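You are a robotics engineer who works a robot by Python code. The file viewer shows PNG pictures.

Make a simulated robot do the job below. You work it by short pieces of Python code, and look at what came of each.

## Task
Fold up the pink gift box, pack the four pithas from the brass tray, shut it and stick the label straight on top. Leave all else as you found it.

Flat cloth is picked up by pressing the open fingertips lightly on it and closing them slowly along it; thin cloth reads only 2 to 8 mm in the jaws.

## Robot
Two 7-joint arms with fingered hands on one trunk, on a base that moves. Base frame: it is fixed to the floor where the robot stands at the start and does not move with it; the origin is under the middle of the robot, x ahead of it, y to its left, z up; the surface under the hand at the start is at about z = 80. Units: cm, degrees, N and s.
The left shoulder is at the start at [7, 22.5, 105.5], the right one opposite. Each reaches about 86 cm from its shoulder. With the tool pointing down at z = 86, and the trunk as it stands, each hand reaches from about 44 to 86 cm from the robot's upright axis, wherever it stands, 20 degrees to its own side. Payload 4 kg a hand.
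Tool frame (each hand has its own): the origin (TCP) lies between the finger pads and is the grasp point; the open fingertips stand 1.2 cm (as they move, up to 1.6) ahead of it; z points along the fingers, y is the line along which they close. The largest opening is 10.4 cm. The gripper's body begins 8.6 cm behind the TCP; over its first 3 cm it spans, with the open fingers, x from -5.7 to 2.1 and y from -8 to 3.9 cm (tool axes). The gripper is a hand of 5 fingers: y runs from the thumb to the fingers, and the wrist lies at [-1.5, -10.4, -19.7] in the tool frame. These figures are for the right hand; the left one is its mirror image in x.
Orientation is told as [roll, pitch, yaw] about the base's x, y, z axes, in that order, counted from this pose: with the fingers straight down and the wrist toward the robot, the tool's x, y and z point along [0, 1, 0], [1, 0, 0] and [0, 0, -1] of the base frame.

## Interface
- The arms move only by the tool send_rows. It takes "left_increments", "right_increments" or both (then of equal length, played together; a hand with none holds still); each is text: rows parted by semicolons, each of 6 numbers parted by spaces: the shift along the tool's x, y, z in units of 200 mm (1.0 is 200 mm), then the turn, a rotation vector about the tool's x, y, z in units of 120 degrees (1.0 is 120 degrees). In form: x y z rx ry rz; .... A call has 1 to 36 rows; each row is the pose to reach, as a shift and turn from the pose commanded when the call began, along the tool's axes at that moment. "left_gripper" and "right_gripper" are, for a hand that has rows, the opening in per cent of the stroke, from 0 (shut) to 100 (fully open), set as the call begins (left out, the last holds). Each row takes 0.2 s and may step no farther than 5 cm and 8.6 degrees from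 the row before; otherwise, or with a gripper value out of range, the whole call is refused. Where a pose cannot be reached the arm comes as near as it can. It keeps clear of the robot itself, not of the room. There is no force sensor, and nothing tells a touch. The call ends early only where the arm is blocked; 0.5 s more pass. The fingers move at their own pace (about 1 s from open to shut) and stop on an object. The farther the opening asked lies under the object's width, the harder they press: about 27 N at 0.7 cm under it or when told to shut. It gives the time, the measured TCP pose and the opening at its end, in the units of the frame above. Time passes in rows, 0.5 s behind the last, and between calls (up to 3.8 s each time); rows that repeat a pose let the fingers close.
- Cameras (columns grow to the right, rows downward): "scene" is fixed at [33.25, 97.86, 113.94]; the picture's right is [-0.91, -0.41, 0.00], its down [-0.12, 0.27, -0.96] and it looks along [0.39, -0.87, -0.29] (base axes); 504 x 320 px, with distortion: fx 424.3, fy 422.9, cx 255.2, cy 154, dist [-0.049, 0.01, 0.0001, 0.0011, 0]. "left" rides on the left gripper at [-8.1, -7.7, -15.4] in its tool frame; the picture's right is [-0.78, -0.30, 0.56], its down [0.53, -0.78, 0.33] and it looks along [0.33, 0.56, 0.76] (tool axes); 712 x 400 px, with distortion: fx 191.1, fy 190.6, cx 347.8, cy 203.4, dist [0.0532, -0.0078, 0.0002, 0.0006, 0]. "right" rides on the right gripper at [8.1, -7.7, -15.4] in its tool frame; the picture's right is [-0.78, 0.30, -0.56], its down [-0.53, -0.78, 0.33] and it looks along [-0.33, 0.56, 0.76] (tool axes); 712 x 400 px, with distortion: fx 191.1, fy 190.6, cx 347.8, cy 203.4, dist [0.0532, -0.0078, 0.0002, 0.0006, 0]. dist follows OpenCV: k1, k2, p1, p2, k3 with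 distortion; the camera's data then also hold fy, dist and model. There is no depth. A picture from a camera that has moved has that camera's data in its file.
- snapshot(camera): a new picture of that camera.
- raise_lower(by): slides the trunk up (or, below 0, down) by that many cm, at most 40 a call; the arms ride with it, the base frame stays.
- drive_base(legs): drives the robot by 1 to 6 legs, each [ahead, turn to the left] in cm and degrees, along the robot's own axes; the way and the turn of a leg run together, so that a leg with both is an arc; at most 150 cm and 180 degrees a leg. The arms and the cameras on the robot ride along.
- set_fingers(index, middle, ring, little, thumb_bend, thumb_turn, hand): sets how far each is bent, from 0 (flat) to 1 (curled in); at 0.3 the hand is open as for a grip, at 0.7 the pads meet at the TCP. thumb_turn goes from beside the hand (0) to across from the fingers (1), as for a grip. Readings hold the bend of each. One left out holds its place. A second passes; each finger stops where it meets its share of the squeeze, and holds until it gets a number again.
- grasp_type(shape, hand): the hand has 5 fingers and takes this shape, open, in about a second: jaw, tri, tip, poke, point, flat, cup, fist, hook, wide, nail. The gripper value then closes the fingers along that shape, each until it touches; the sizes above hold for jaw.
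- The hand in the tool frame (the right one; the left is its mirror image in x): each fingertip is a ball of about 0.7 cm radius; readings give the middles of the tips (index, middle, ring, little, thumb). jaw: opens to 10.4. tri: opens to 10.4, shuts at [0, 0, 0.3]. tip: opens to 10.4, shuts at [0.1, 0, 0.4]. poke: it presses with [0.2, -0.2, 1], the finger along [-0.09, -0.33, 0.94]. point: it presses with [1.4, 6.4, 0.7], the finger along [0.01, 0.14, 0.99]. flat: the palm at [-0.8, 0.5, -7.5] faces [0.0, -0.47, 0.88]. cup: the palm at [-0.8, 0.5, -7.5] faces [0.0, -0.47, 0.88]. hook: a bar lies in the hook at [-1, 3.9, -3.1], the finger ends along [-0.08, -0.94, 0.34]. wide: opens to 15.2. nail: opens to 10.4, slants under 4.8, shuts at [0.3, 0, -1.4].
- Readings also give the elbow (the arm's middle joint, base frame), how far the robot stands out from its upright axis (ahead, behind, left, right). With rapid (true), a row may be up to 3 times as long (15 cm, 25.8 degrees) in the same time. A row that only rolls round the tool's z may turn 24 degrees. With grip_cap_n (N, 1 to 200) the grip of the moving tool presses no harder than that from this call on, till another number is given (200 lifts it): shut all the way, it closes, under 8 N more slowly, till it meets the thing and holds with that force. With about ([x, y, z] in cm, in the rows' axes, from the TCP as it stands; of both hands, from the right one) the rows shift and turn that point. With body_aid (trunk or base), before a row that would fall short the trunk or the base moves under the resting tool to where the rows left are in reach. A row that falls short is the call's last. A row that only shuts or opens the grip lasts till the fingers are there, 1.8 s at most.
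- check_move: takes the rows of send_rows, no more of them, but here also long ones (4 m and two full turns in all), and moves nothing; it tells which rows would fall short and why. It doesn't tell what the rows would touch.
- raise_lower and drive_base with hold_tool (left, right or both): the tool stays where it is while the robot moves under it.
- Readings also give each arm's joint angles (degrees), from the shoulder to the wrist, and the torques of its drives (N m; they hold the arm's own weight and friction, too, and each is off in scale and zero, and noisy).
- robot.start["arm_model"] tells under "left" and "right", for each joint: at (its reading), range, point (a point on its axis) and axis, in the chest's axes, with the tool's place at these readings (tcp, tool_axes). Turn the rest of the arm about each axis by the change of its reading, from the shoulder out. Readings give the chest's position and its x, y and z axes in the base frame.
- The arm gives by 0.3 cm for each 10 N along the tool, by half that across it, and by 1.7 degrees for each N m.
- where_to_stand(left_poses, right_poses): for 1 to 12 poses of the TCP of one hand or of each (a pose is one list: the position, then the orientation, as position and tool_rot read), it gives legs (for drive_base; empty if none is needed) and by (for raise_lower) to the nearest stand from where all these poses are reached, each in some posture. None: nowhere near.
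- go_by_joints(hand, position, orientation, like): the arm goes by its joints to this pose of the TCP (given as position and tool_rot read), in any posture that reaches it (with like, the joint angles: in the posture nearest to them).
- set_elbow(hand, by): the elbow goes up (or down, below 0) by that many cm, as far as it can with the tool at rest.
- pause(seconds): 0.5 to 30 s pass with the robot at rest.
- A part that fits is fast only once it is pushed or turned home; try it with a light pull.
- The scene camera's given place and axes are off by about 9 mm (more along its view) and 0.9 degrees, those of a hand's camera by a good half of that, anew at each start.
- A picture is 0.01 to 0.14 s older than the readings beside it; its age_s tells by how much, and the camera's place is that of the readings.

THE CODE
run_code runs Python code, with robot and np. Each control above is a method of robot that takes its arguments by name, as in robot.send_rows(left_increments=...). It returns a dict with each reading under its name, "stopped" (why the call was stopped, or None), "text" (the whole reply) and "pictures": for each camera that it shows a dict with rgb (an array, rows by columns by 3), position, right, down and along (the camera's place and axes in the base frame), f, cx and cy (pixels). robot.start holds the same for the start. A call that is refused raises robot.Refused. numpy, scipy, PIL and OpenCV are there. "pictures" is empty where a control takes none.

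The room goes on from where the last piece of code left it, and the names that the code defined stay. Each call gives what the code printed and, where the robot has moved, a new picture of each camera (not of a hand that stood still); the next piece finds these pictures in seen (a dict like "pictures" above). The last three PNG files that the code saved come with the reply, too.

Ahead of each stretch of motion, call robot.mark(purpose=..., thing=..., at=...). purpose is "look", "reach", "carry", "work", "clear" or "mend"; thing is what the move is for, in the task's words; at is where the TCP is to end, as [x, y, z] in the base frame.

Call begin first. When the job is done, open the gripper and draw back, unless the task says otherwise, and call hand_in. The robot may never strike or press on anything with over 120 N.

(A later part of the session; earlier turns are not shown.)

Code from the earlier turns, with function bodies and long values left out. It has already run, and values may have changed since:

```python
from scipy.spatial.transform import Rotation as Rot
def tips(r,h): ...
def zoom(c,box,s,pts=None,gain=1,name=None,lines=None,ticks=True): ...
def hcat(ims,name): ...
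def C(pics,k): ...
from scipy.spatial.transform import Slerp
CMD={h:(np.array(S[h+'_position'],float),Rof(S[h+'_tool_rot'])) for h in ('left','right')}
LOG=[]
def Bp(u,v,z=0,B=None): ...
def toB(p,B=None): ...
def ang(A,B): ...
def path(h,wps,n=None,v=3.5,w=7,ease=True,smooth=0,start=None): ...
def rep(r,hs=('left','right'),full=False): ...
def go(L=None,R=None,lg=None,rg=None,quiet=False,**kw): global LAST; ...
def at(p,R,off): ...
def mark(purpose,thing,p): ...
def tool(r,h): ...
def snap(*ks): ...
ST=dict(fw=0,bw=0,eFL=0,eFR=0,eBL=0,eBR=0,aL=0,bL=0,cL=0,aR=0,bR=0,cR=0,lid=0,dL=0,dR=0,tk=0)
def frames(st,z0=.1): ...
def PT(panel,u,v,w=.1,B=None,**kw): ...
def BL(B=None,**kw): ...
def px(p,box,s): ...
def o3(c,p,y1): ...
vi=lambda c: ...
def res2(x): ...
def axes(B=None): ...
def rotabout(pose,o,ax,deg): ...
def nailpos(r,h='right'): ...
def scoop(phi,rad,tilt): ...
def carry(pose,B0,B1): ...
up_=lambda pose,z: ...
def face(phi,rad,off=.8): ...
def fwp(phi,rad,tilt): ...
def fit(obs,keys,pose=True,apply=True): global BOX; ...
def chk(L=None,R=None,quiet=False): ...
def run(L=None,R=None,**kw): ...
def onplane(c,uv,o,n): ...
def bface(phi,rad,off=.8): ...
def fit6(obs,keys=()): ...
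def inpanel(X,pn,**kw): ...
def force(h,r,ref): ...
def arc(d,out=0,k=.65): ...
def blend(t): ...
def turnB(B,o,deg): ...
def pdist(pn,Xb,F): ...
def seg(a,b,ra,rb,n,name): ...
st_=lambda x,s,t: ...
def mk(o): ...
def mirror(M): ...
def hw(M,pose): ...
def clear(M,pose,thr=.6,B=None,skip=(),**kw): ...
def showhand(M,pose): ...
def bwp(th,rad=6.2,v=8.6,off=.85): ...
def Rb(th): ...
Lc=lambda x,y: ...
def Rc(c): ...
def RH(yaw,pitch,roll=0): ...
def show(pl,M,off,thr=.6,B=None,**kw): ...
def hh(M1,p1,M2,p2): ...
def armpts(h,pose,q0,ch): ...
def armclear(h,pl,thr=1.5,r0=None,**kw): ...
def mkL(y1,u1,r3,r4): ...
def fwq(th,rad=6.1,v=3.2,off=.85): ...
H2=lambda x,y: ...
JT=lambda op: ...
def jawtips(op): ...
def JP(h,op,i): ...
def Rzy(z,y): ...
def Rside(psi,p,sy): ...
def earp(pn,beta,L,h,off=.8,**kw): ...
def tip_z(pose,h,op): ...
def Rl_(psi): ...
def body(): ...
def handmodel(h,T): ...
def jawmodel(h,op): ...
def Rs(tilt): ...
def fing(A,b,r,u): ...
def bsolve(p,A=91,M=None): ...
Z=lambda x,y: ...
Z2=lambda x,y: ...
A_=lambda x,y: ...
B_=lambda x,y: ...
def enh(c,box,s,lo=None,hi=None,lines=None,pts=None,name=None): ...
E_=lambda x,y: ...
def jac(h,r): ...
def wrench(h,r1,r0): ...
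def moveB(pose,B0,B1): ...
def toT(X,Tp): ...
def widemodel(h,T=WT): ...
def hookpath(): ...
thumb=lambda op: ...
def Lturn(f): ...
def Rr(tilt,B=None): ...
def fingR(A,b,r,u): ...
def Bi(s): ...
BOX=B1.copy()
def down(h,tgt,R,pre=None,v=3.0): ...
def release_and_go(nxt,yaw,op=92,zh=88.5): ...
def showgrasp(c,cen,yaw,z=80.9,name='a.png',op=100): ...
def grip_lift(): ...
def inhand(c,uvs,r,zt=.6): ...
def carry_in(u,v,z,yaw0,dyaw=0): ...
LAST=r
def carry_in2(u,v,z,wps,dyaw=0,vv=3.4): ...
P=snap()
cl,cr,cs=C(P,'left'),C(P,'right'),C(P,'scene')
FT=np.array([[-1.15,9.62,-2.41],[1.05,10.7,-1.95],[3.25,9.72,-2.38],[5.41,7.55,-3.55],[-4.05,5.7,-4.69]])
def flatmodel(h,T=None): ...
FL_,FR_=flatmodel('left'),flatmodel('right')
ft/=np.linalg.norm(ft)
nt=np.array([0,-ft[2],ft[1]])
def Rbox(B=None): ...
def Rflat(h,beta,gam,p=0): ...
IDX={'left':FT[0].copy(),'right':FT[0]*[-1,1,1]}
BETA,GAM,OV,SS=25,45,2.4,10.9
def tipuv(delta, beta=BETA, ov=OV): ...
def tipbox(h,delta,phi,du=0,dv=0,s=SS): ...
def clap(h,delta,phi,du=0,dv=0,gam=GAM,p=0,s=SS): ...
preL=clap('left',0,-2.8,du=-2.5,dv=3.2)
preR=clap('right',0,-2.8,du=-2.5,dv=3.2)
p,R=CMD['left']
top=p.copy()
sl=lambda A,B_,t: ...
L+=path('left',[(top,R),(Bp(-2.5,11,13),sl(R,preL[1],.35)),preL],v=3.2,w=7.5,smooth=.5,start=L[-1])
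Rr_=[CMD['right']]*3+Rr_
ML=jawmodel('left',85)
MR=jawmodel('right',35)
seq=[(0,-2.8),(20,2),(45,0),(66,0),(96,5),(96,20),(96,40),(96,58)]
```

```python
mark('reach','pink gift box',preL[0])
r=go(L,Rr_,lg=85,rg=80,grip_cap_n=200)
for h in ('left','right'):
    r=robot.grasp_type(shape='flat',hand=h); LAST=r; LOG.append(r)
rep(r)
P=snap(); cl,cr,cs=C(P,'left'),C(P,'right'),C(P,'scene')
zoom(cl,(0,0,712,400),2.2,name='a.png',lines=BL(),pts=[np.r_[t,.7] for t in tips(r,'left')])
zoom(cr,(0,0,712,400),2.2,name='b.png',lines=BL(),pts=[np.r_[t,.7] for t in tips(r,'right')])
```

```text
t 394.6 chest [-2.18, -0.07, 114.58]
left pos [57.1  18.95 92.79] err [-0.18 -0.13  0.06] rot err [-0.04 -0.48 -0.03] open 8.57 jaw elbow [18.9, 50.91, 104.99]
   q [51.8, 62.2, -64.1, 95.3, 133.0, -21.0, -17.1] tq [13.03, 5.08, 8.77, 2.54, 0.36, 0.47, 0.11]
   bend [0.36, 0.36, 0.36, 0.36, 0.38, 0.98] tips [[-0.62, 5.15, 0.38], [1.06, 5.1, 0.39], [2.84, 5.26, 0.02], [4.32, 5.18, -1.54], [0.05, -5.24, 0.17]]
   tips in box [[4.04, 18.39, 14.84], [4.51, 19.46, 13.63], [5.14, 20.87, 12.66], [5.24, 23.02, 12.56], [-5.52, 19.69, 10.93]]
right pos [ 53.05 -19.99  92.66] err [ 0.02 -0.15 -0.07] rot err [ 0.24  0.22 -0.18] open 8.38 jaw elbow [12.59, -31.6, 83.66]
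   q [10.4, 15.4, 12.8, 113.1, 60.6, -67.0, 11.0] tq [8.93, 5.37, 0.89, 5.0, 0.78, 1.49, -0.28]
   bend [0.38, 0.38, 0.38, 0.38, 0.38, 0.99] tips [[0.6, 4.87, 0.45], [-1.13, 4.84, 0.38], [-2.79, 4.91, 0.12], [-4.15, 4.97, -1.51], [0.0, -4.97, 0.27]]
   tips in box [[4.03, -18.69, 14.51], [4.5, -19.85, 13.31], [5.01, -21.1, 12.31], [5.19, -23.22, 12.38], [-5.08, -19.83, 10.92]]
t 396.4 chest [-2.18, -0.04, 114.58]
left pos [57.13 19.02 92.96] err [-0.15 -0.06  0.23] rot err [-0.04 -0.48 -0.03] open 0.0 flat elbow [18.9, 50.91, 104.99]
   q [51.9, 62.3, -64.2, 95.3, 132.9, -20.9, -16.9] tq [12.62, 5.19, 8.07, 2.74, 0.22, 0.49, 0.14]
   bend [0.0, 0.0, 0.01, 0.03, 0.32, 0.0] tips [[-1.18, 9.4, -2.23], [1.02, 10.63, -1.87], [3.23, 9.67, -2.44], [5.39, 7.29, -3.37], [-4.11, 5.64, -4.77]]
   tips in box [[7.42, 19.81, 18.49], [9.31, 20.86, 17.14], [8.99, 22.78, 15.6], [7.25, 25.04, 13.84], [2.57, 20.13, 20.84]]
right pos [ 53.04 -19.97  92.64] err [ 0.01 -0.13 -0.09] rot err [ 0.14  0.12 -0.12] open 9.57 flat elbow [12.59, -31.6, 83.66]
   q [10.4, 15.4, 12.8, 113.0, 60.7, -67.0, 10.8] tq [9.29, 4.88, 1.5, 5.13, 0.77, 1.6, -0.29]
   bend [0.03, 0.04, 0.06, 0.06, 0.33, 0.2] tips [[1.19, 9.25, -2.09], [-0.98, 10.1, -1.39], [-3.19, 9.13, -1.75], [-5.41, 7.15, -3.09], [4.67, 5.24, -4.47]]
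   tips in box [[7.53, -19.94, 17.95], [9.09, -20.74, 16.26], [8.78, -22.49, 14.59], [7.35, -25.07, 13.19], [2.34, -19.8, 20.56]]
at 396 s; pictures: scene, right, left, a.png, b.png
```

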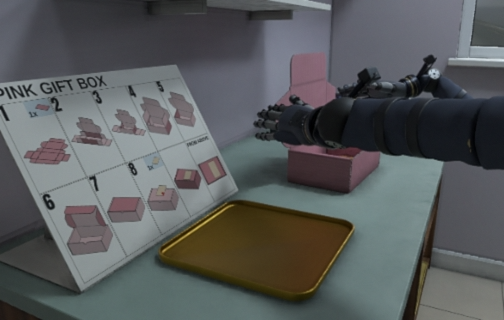

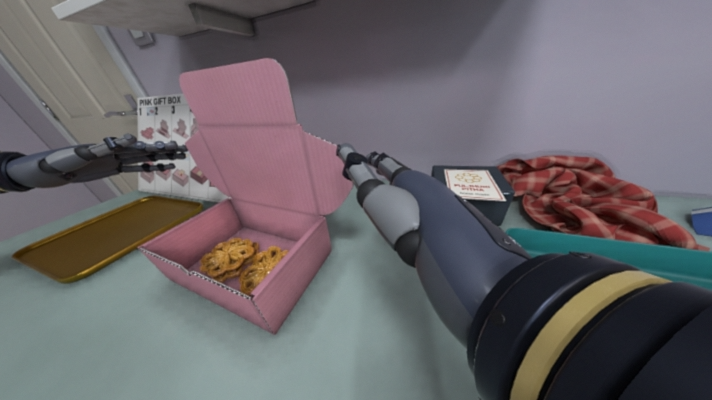

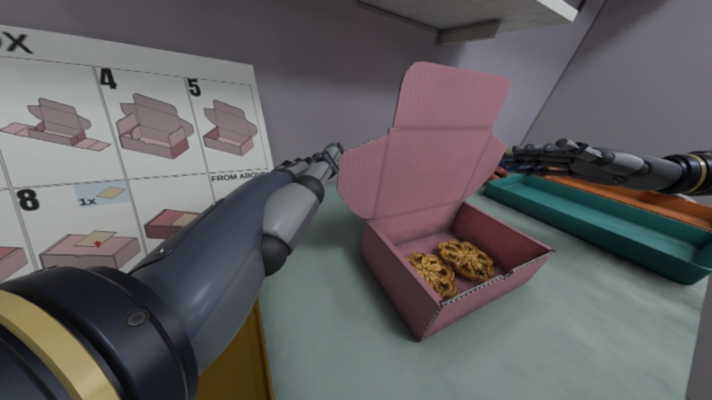

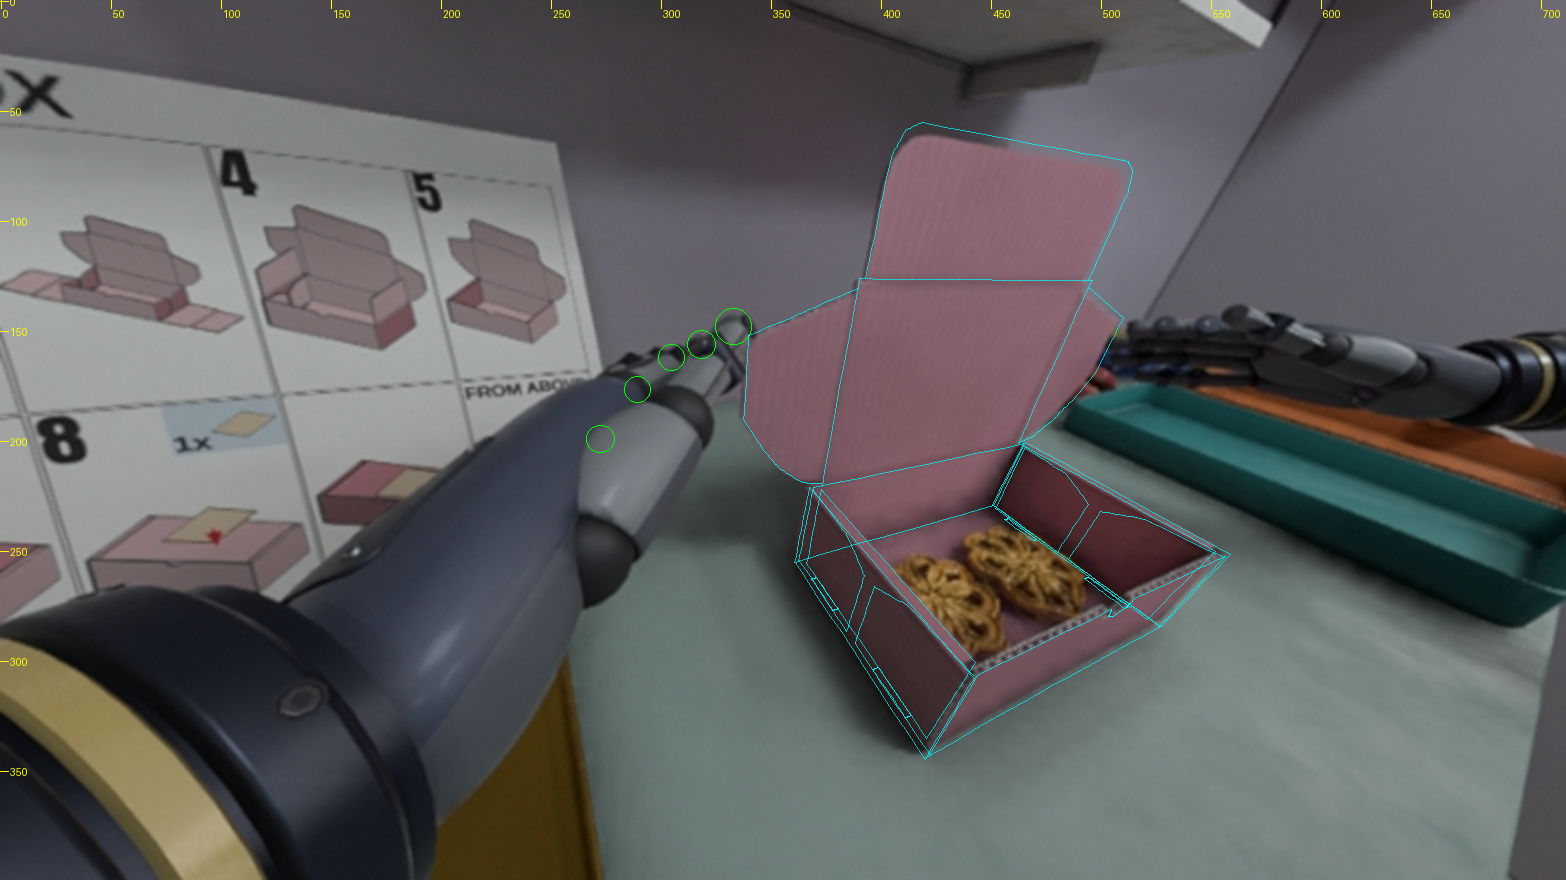

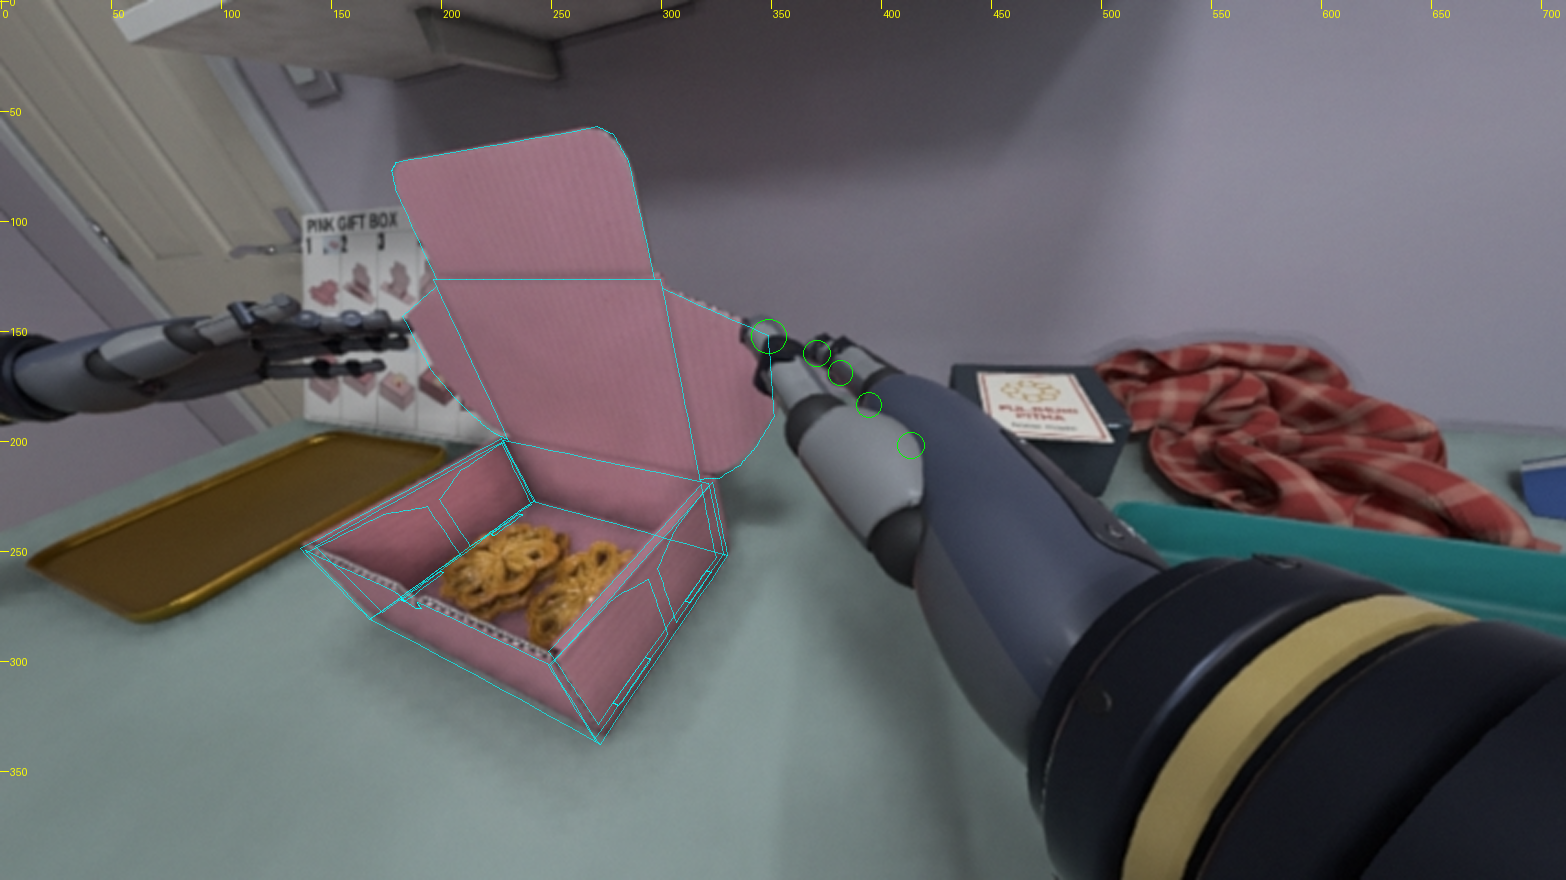

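```python
COR={'left':np.array([.3,.15,-.1]),'right':np.array([0,.1,.05])}
def cl_(h,*a,**k):
    p,R=clap(h,*a,**k); return (p+COR[h],R)
L=path('left',[cl_('left',0,-2.8,du=.8,dv=1.3),cl_('left',0,-2.8,du=.9,dv=.1)],v=1.6,smooth=.4)
Rr_=path('right',[cl_('right',0,-2.8,du=.8,dv=1.3),cl_('right',0,-2.8,du=.9,dv=.1)],n=len(L),smooth=.4)
mark('reach','pink gift box',L[-1][0])
r=run(L,Rr_); r_free=r
P=snap(); cl,cr,cs=C(P,'left'),C(P,'right'),C(P,'scene')
print(np.round(toB(tipbox('left',0,-2.8,.9,.1)),2))
def views():
    a=enh(cl,(280,110,420,230),6,lines=BL(),pts=[np.r_[t,.7] for t in tips(LAST,'left')]); b=enh(cr,(270,110,410,230),6,lines=BL(),pts=[np.r_[t,.7] for t in tips(LAST,'right')]); hcat([a,b],'a.png')
    a=enh(cr,(90,100,230,220),6,lines=BL()); b=enh(cl,(460,100,600,220),6,lines=BL()); hcat([a,b],'b.png')
views()
```

```text
t 397.9 chest [-2.2, -0.05, 114.6]
left pos [60.44 15.83 92.8 ] err [-0.19  0.06  0.17] rot err [-0.04 -0.48 -0.03] open 0.0 flat elbow [22.58, 48.47, 104.25]
   q [57.2, 55.0, -68.2, 89.5, 127.8, -20.1, -11.9] tq [14.45, 4.28, 7.92, 2.99, 0.2, 0.63, 0.05]
   bend [0.0, 0.0, 0.01, 0.03, 0.32, 0.0] tips [[-1.18, 9.4, -2.23], [1.02, 10.63, -1.87], [3.23, 9.67, -2.44], [5.39, 7.29, -3.37], [-4.11, 5.64, -4.77]]
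   tips in box [[11.06, 17.0, 18.33], [12.95, 18.05, 16.98], [12.62, 19.97, 15.44], [10.89, 22.22, 13.68], [6.21, 17.32, 20.68]]
right pos [ 56.7  -17.25  92.7 ] err [-0.04 -0.22 -0.08] rot err [ 0.05  0.02 -0.15] open 9.57 flat elbow [15.78, -29.81, 84.37]
   q [16.4, 12.3, 8.3, 107.3, 55.6, -65.5, 11.2] tq [10.42, 3.01, 0.43, 5.51, 0.66, 1.61, -0.35]
   bend [0.0, 0.0, 0.0, 0.03, 0.32, 0.0] tips [[1.17, 9.59, -2.42], [-1.05, 10.62, -1.86], [-3.29, 9.84, -2.3], [-5.36, 7.35, -3.29], [4.02, 5.76, -4.71]]
   tips in box [[11.14, -17.08, 18.33], [12.86, -18.01, 16.76], [12.72, -19.83, 15.18], [10.82, -22.08, 13.5], [6.3, -17.25, 20.49]]
[11.2  16.93 18.35]
at 398 s; pictures: scene, right, left, a.png, b.png
```

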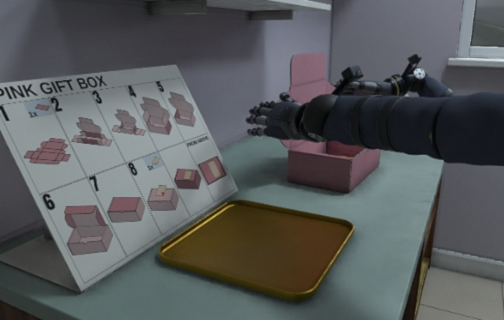

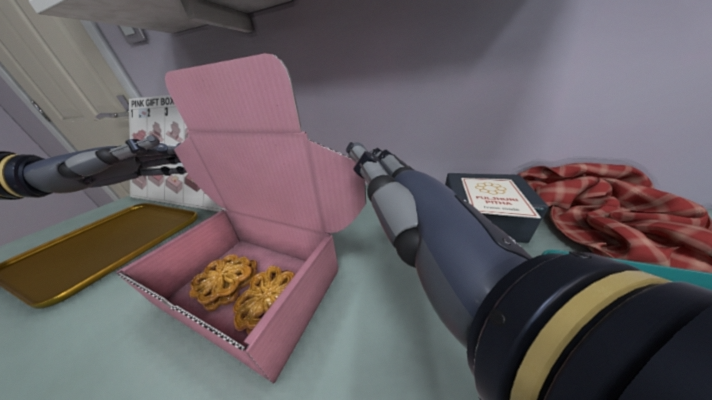

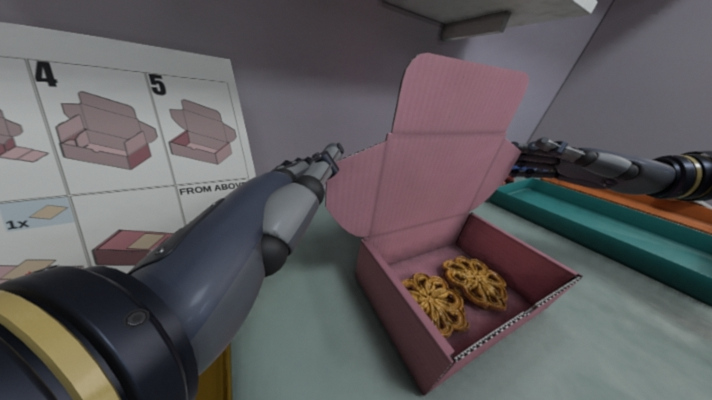

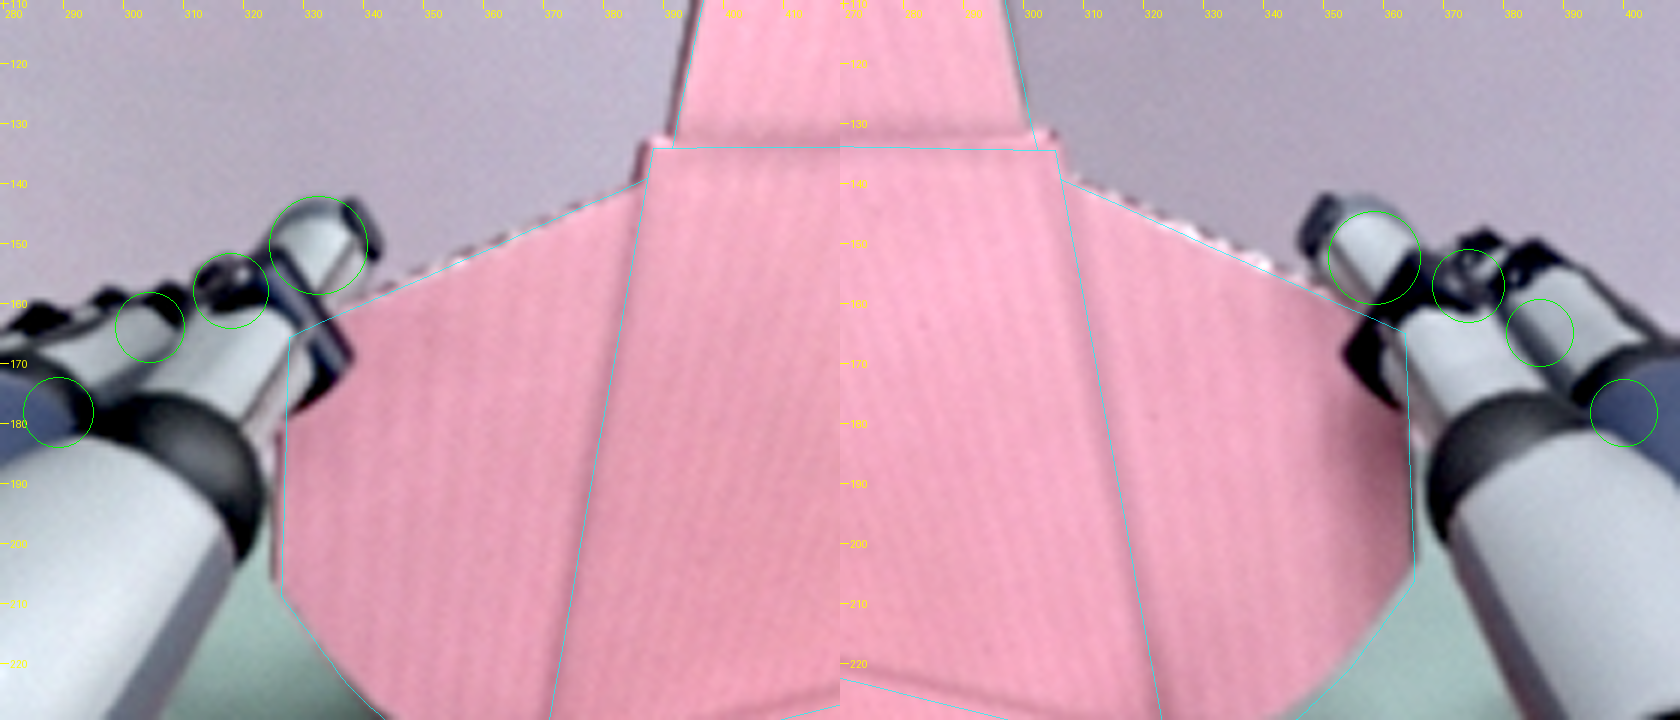

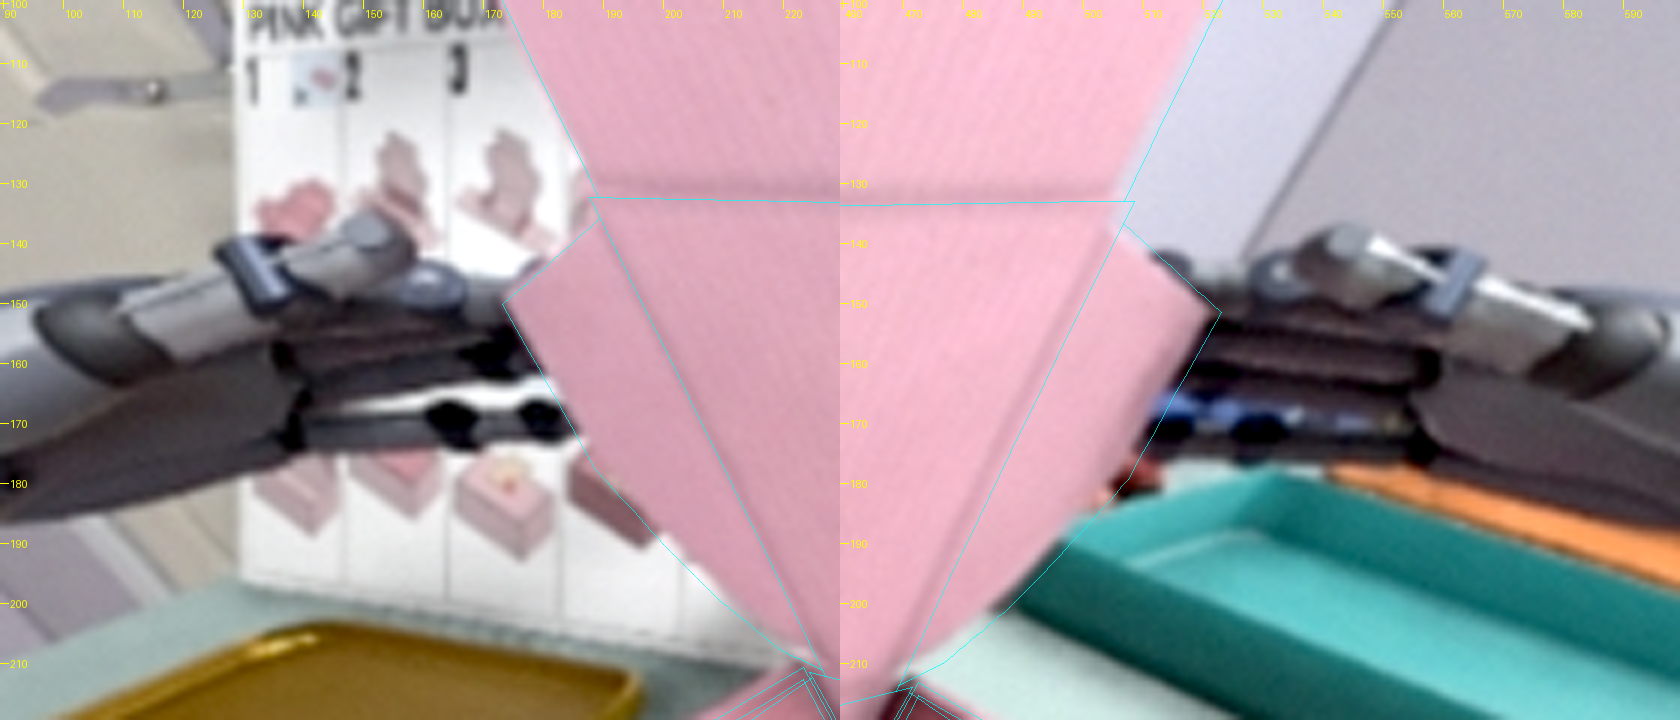

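```python
SS=10.75
def both(seq,**k):
    return [cl_('left',*x,s=SS,**k) for x in seq],[cl_('right',*x,s=SS,**k) for x in seq]
L,Rr_=both([(0,-2.8,.6,-.02),(0,-2.8,.15,-.12),(0,-2.8,-.35,-.13),(0,-2.8,-.85,-.14),(0,-2.8,-1.3,-.16),(0,-2.8,-1.6,-.2)])
mark('work','pink gift box',clap('left',96,58)[0])
r=run(L,Rr_)
P=snap(); cl,cr,cs=C(P,'left'),C(P,'right'),C(P,'scene')
views()
print(np.round(wrench('left',r,r_free),1),np.round(wrench('right',r,r_free),1))
```

```text
t 399.6 chest [-2.18, -0.04, 114.6]
left pos [57.83 15.77 92.67] err [-0.27  0.02  0.19] rot err [-0.04 -0.48  0.07] open 0.0 flat elbow [20.77, 49.81, 104.9]
   q [55.9, 58.8, -69.2, 95.8, 126.4, -16.8, -9.8] tq [13.31, 3.47, 8.3, 2.75, 0.23, 0.47, 0.04]
   bend [0.0, 0.0, 0.01, 0.03, 0.32, 0.0] tips [[-1.12, 9.45, -2.26], [1.02, 10.63, -1.87], [3.23, 9.67, -2.44], [5.39, 7.29, -3.37], [-4.11, 5.64, -4.77]]
   tips in box [[8.53, 16.73, 18.19], [10.36, 17.72, 16.85], [10.03, 19.64, 15.31], [8.29, 21.89, 13.55], [3.62, 16.98, 20.55]]
right pos [ 54.25 -16.66  92.61] err [-0.03 -0.21 -0.02] rot err [ 0.14  0.12 -0.22] open 9.57 flat elbow [13.91, -29.72, 83.61]
   q [12.3, 11.9, 8.7, 112.7, 55.0, -65.8, 12.9] tq [10.28, 2.75, 0.48, 5.14, 0.86, 1.33, -0.4]
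   bend [0.0, 0.0, 0.0, 0.03, 0.71, 0.0] tips [[0.99, 9.55, -2.52], [-1.05, 10.62, -1.86], [-3.29, 9.84, -2.3], [-5.36, 7.35, -3.29], [4.08, 5.68, -4.66]]
   tips in box [[8.65, -16.97, 18.14], [10.36, -17.71, 16.65], [10.22, -19.53, 15.07], [8.32, -21.77, 13.38], [3.73, -16.88, 20.37]]
[ 3.2  4.9 -6.3 -3.2 -1.8 -2.6] [ 0.7 -0.8 -0.6  0.3  0.   0.5]
at 400 s; pictures: scene, right, left, a.png, b.png
```

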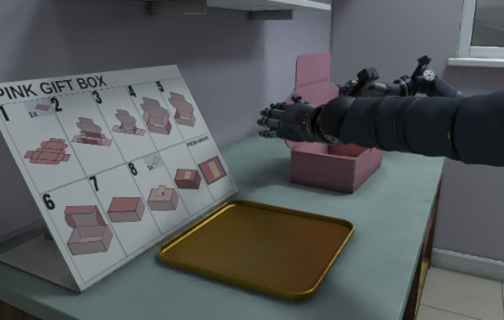

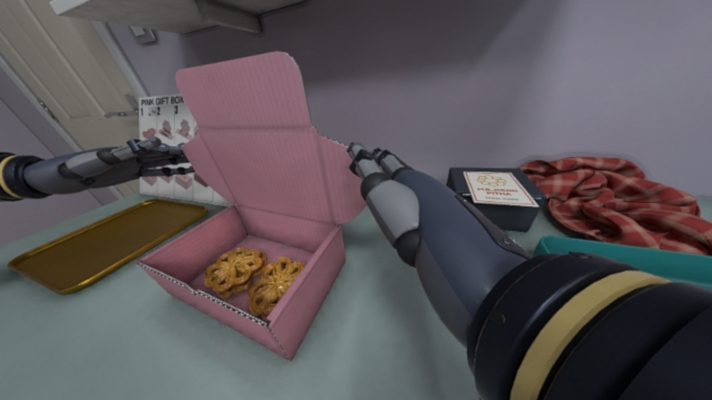

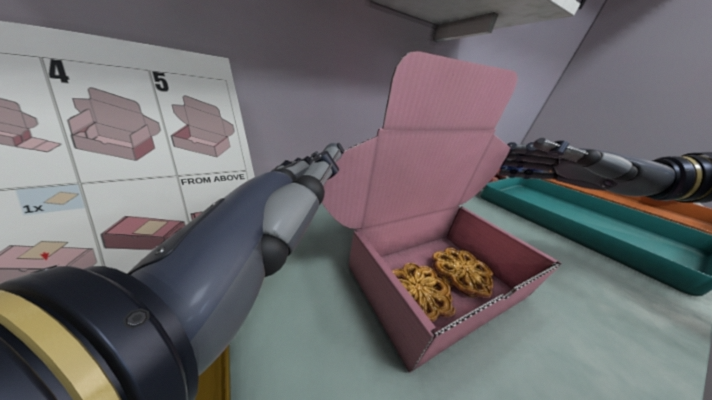

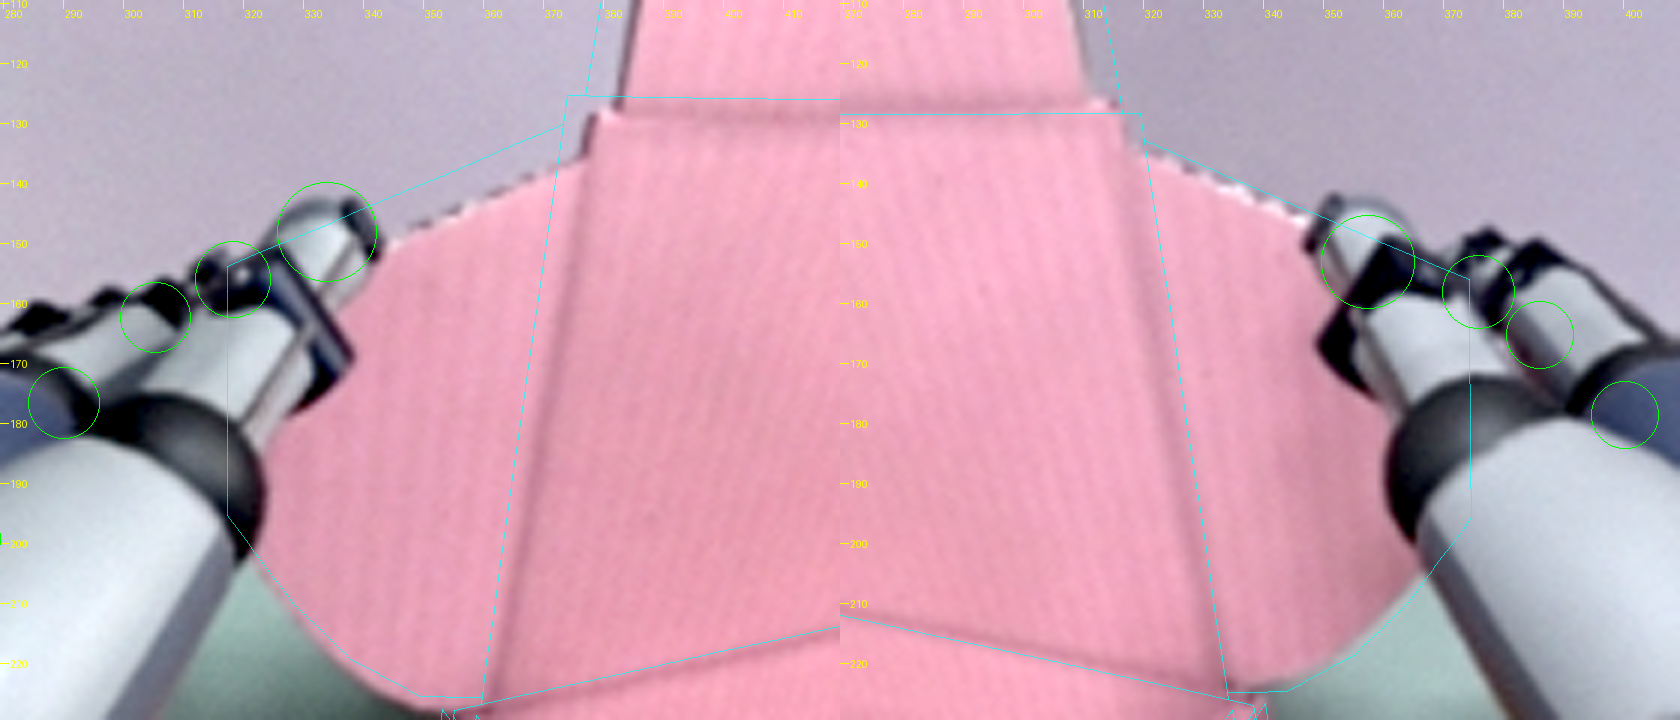

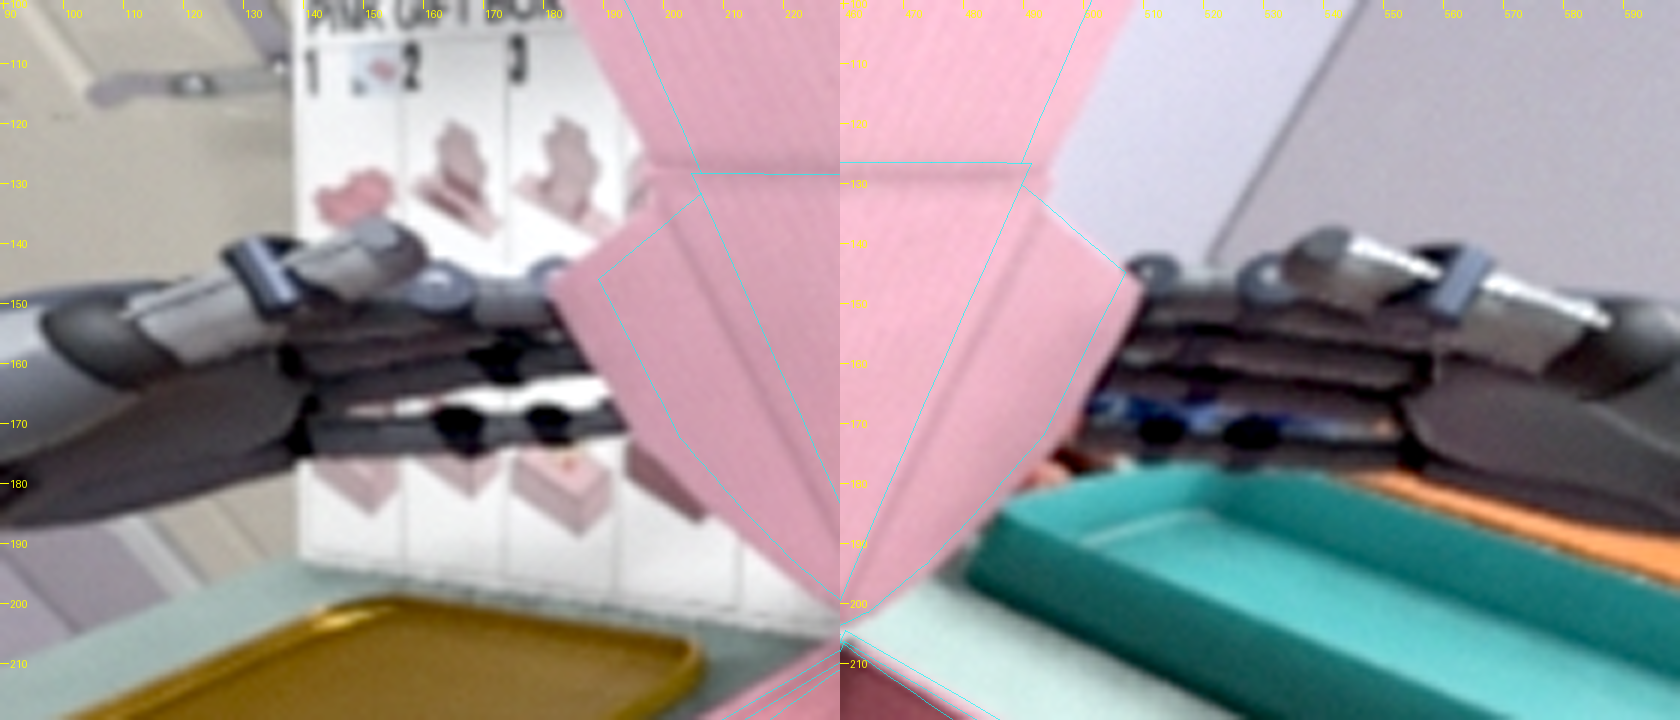

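```python
hcat([enh(cl,(340,220,580,385),4,lines=BL()),enh(cr,(120,210,360,375),4,lines=BL())],'a.png')
obs=[(cl,'lid',(28.85,10.6),(378.5,128.3)),(cl,'lid',(28.85,-10.6),(494,128.5)),(cl,'dR',(26.45,-17.1),(510,147.5)),(cl,'owL',(-7.25,11.6,0),(411,371)),(cl,'owR',(-7.25,-19.17,0),(561,263)),
(cr,'lid',(28.85,-10.6),(314.7,126)),(cr,'lid',(28.85,10.6),(197.3,127.3)),(cr,'dL',(26.45,17.1),(181.3,147.5)),(cr,'owR',(-7.25,-11.6,0),(291,360)),(cr,'owL',(-7.25,19.17,0),(139,262))]
Bn,k=fit(obs,['lid','dL','dR'],apply=False)
x=fit6(obs,['lid','dL','dR'])
```

```text
box [55.43 -0.4  79.92 -5.46] {'lid': -0.1, 'dL': -0.1, 'dR': -2.0} res [1.7, 2.5, 5.6, 2.7, 2.2, 3.4, 2.1, 3.4, 1.6, 1.0]
[55.36 -0.49 79.94 -0.33  0.84 -5.35  1.    0.34 -1.56] [1.1 2.1 5.7 1.3 3.5 3.5 3.2 2.2 1.7 0.7]
at 400 s; pictures: a.png
```

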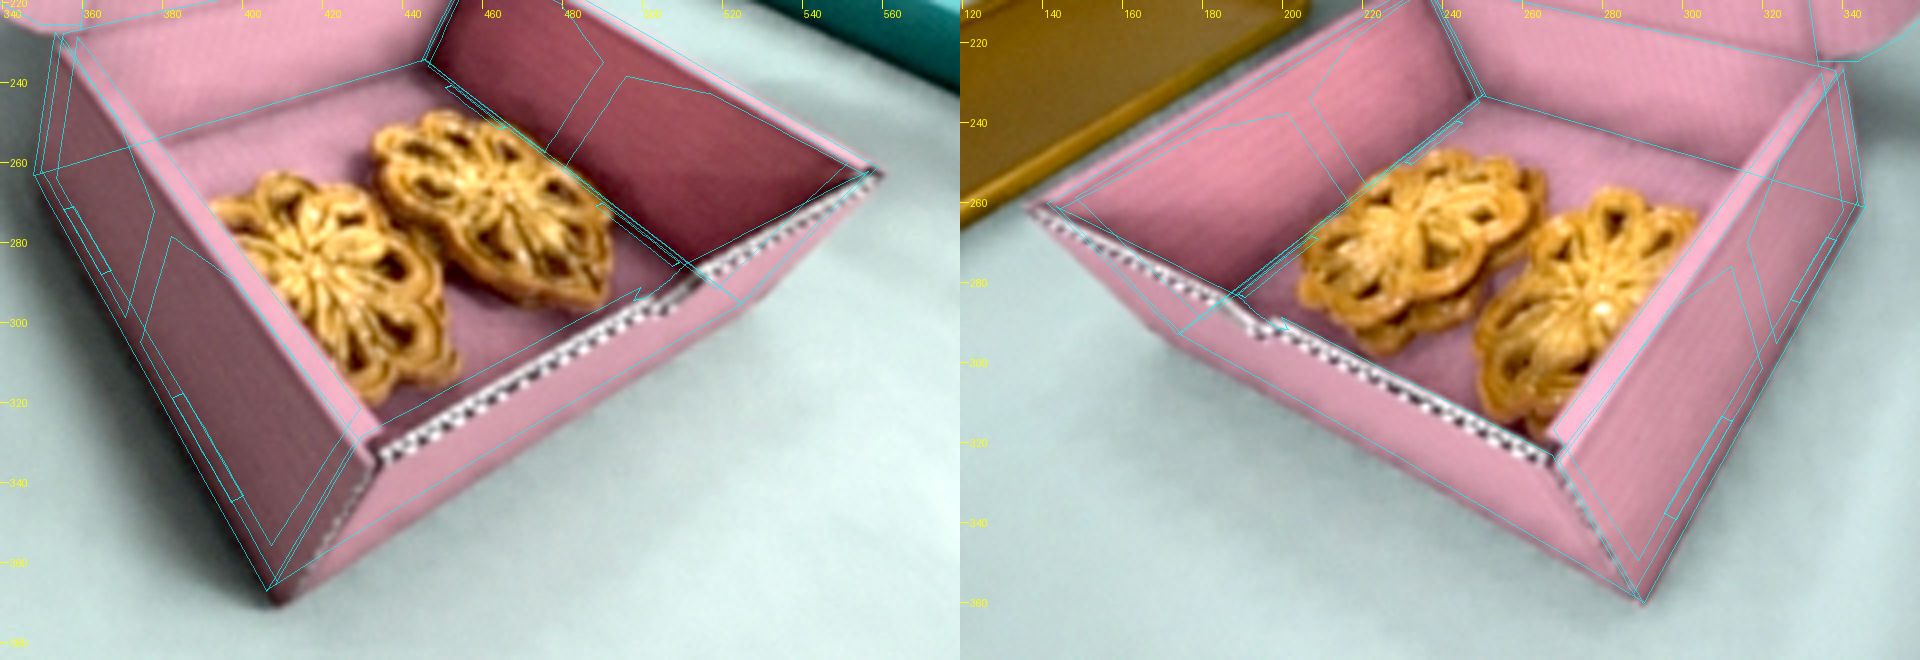

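```python
OV=1.6
def tipuv(delta,beta=BETA,ov=None):
    ov=OV if ov is None else ov
    b=np.radians(beta);d=np.radians(delta);dt=np.radians(90-beta+1)
    f=np.array([-np.cos(b),-np.sin(b)]);out=np.array([-np.sin(b),np.cos(b)])
    def e(d): return np.array([6.55*np.sin(d),10.55+6.55*np.cos(d)])+f*ov+out*.82
    if d<=dt: return e(d)
    c=e(dt)-[0,10.55];hh_=c@[np.sin(dt),np.cos(dt)]-.7*(d-dt)
    return np.array([0,10.55])+hh_*np.array([np.sin(d),np.cos(d)])+.8*np.array([-np.cos(d),np.sin(d)])
S0={h:CMD[h] for h in ('left','right')}
def rel(h,de,lead=0,comp=0):
    d=tipuv(de)-tipuv(3);sg=1 if h=='left' else -1
    return (S0[h][0]+Rbox()@np.array([-d[0]-lead,sg*(d[1]-comp),0]),S0[h][1])
seq=[(3,.3,.12),(6,.4,.25),(12,.35,.28),(19,.25,.28),(26,.15,.28),(32,.1,.28),(35,.1,.28)]
L=[rel('left',*x) for x in seq];Rr_=[rel('right',*x) for x in seq]
r=run(L,Rr_)
BOX=np.array([55.43,-.42,79.92,-5.6]);ST.update(lid=0,dL=35,dR=35)
P=snap(); cl,cr,cs=C(P,'left'),C(P,'right'),C(P,'scene')
def views2():
    a=zoom(cl,(290,30,620,400),2.8,lines=BL(),gain=1.3); b=zoom(cr,(80,30,410,400),2.8,lines=BL(),gain=1.3); hcat([a,b],'a.png')
views2()
```

```text
t 401.5 chest [-2.16, 0.01, 114.53]
left pos [54.3  14.74 92.91] err [-0.15  0.06  0.43] rot err [-0.51 -1.    0.53] open 0.0 flat elbow [18.87, 51.2, 106.15]
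   q [56.9, 63.8, -74.2, 105.0, 122.1, -9.9, -4.0] tq [10.18, 1.83, 5.57, 3.91, -0.16, -0.25, 0.03]
   bend [0.0, 0.0, 0.01, 0.02, 0.32, 0.0] tips [[-1.22, 9.7, -2.58], [1.02, 10.63, -1.87], [3.23, 9.67, -2.44], [5.39, 7.29, -3.37], [-4.11, 5.64, -4.77]]
   tips in box [[5.22, 15.59, 18.86], [6.91, 16.43, 17.17], [6.58, 18.33, 15.63], [4.84, 20.56, 13.83], [0.14, 15.65, 20.81]]
right pos [ 50.83 -15.06  92.62] err [-0.12 -0.43 -0.01] rot err [ 0.7  -0.11 -0.91] open 0.0 flat elbow [10.51, -29.92, 83.23]
   q [6.4, 13.3, 6.5, 120.3, 53.1, -63.0, 17.9] tq [7.84, 2.24, -2.31, 5.83, 1.13, 0.52, -0.58]
   bend [0.0, 0.0, 0.0, 0.03, 0.71, 0.0] tips [[1.14, 9.73, -2.53], [-1.05, 10.62, -1.86], [-3.29, 9.84, -2.3], [-5.36, 7.35, -3.29], [4.08, 5.68, -4.66]]
   tips in box [[5.17, -15.81, 18.34], [6.76, -16.65, 16.67], [6.6, -18.45, 15.07], [4.68, -20.65, 13.36], [0.13, -15.78, 20.39]]
at 402 s; pictures: scene, right, left, a.png
```

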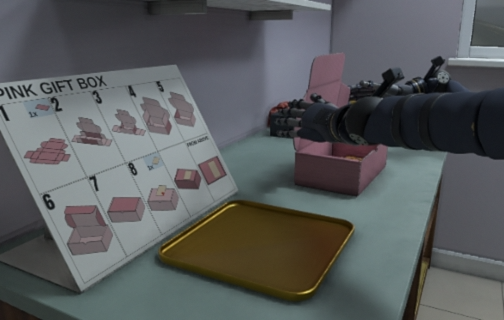

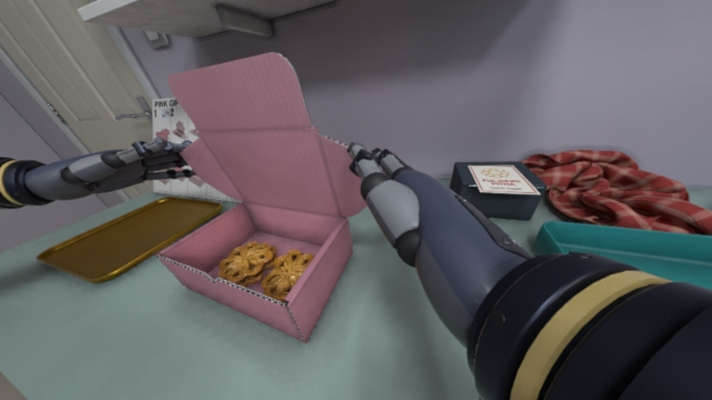

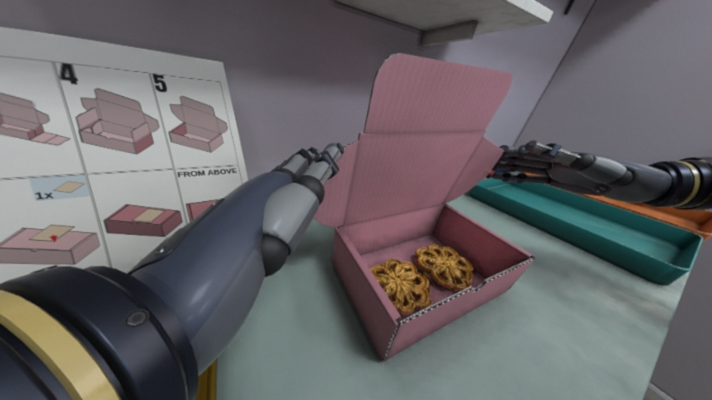

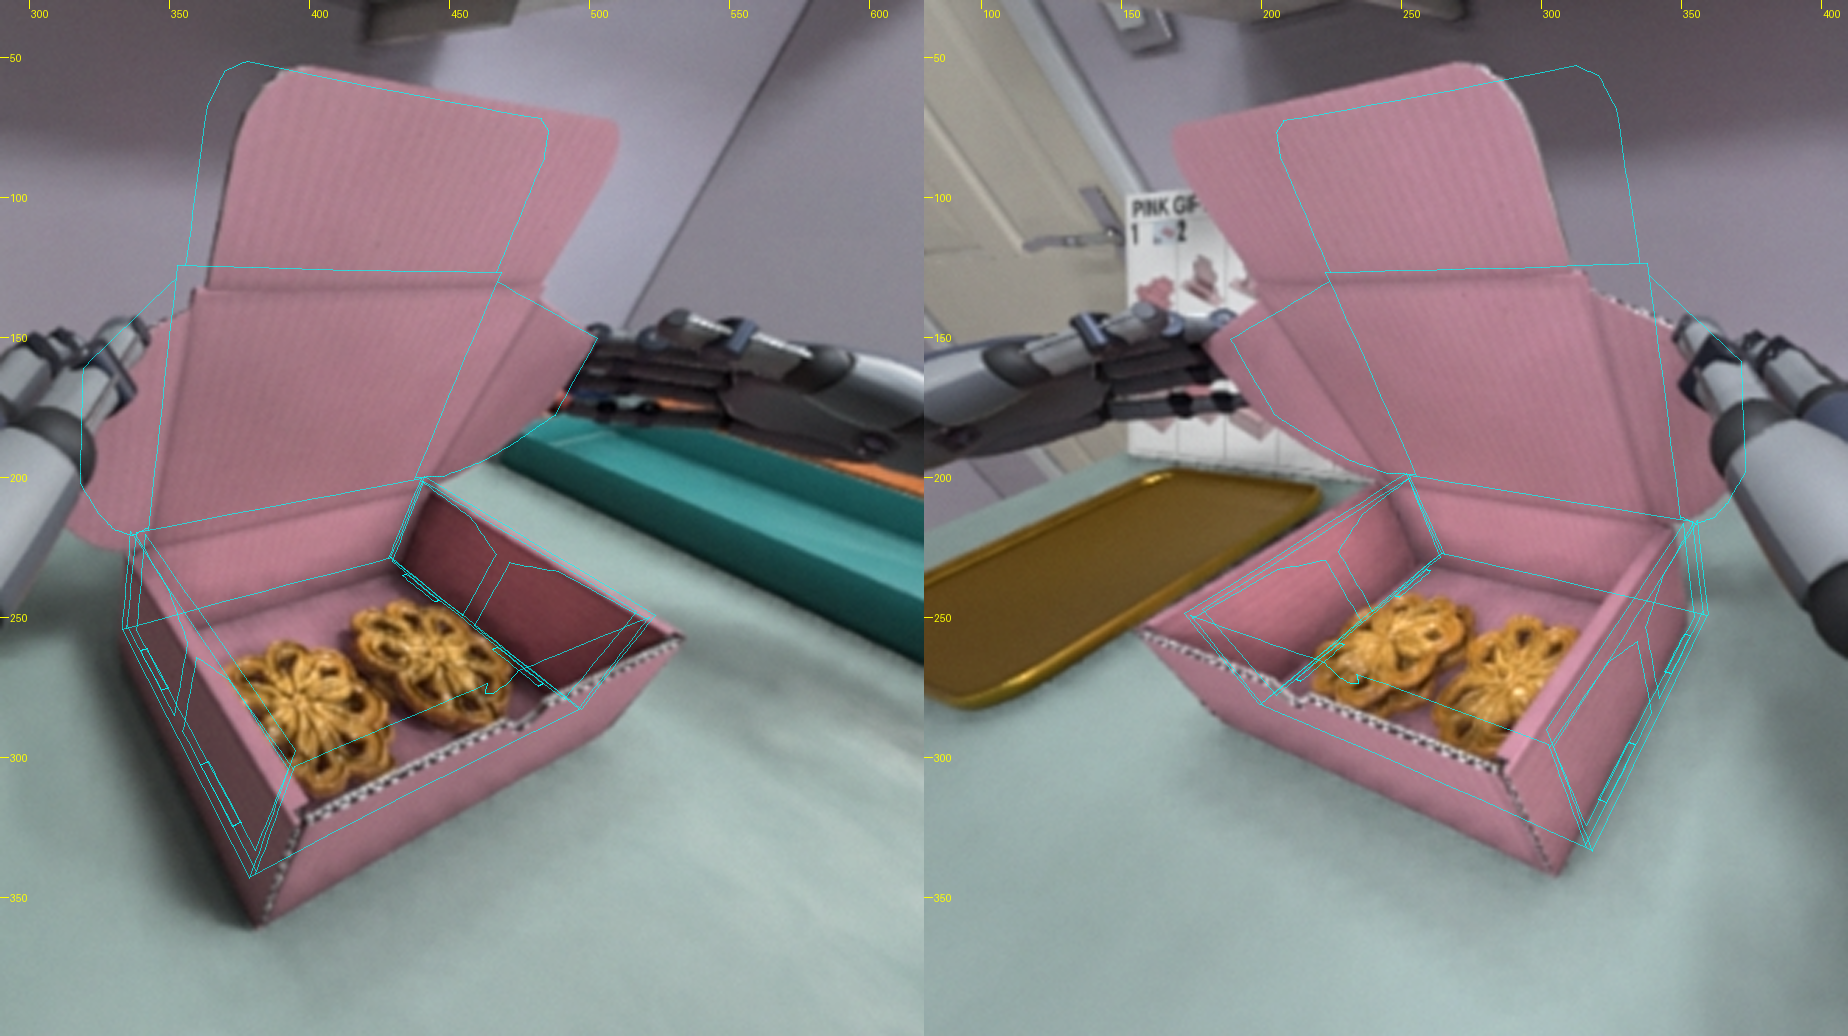

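```python
obs=[(cl,'lid',(28.85,10.7),(358.5,132.5)),(cl,'lid',(28.85,-10.7),(484,132)),(cl,'dR',(26.45,-17.1),(502.5,150)),(cl,'owL',(-7.25,11.6,0),(381.5,361)),(cl,'owR',(-7.25,-19.17,0),(534,257)),(cl,'base',(7.1,-10.75,.2),(432,233)),
(cr,'lid',(28.85,-10.7),(315.5,125.7)),(cr,'lid',(28.85,10.7),(198.5,131)),(cr,'dL',(26.45,17.1),(179,152)),(cr,'owR',(-7.25,-11.6,0),(305.5,342)),(cr,'owL',(-7.25,19.17,0),(156,255)),(cr,'base',(7.1,10.75,.2),(257.5,231))]
Bn,k=fit(obs,['lid','dL','dR'])
x=fit6(obs,['lid','dL','dR'])
print(np.round(wrench('left',r,r_free),1),np.round(wrench('right',r,r_free),1))
views2()
a=enh(cr,(110,105,240,215),7,lines=BL(),pts=[np.r_[t,.7] for t in tips(r,'left')]); b=enh(cl,(450,105,580,215),7,lines=BL(),pts=[np.r_[t,.7] for t in tips(r,'right')]); hcat([a,b],'b.png')
a=enh(cr,(110,105,240,215),7); b=enh(cl,(450,105,580,215),7); hcat([a,b],'c.png')
print(np.round(toB(tips(r,'left')),2),np.round(toB(tips(r,'right')),2), np.round(toB(PT('dL',26.45,17.1)),2),np.round(toB(PT('dR',26.45,-17.1)),2))
```

```text
box [54.05  0.59 79.92 -5.12] {'lid': 7.6, 'dL': 8.0, 'dR': 5.0} res [1.3, 0.9, 2.9, 2.4, 2.0, 3.6, 6.4, 1.1, 3.4, 2.0, 0.4, 0.8]
[53.96  0.5  80.06 -0.74  0.66 -5.32  8.25  8.68  3.64] [1.9 2.1 4.8 1.6 1.5 2.3 3.9 1.7 2.3 1.4 0.6 1.4]
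[  0.9   5.5 -14.4  -5.2  -2.9  -3.8] [-6.3  4.9 -3.5 -0.2 -0.4 -0.5]
[[ 7.2  14.61 18.86]
 [ 8.9  15.41 17.17]
 [ 8.61 17.32 15.63]
 [ 6.92 19.58 13.83]
 [ 2.12 14.77 20.81]] [[  6.53 -16.79  18.34]
 [  8.11 -17.66  16.67]
 [  7.91 -19.46  15.07]
 [  5.94 -21.62  13.36]
 [  1.49 -16.66  20.39]] [ 4.75 17.04 19.07] [  5.1  -17.08  19.12]
at 402 s; pictures: a.png, b.png, c.png
```

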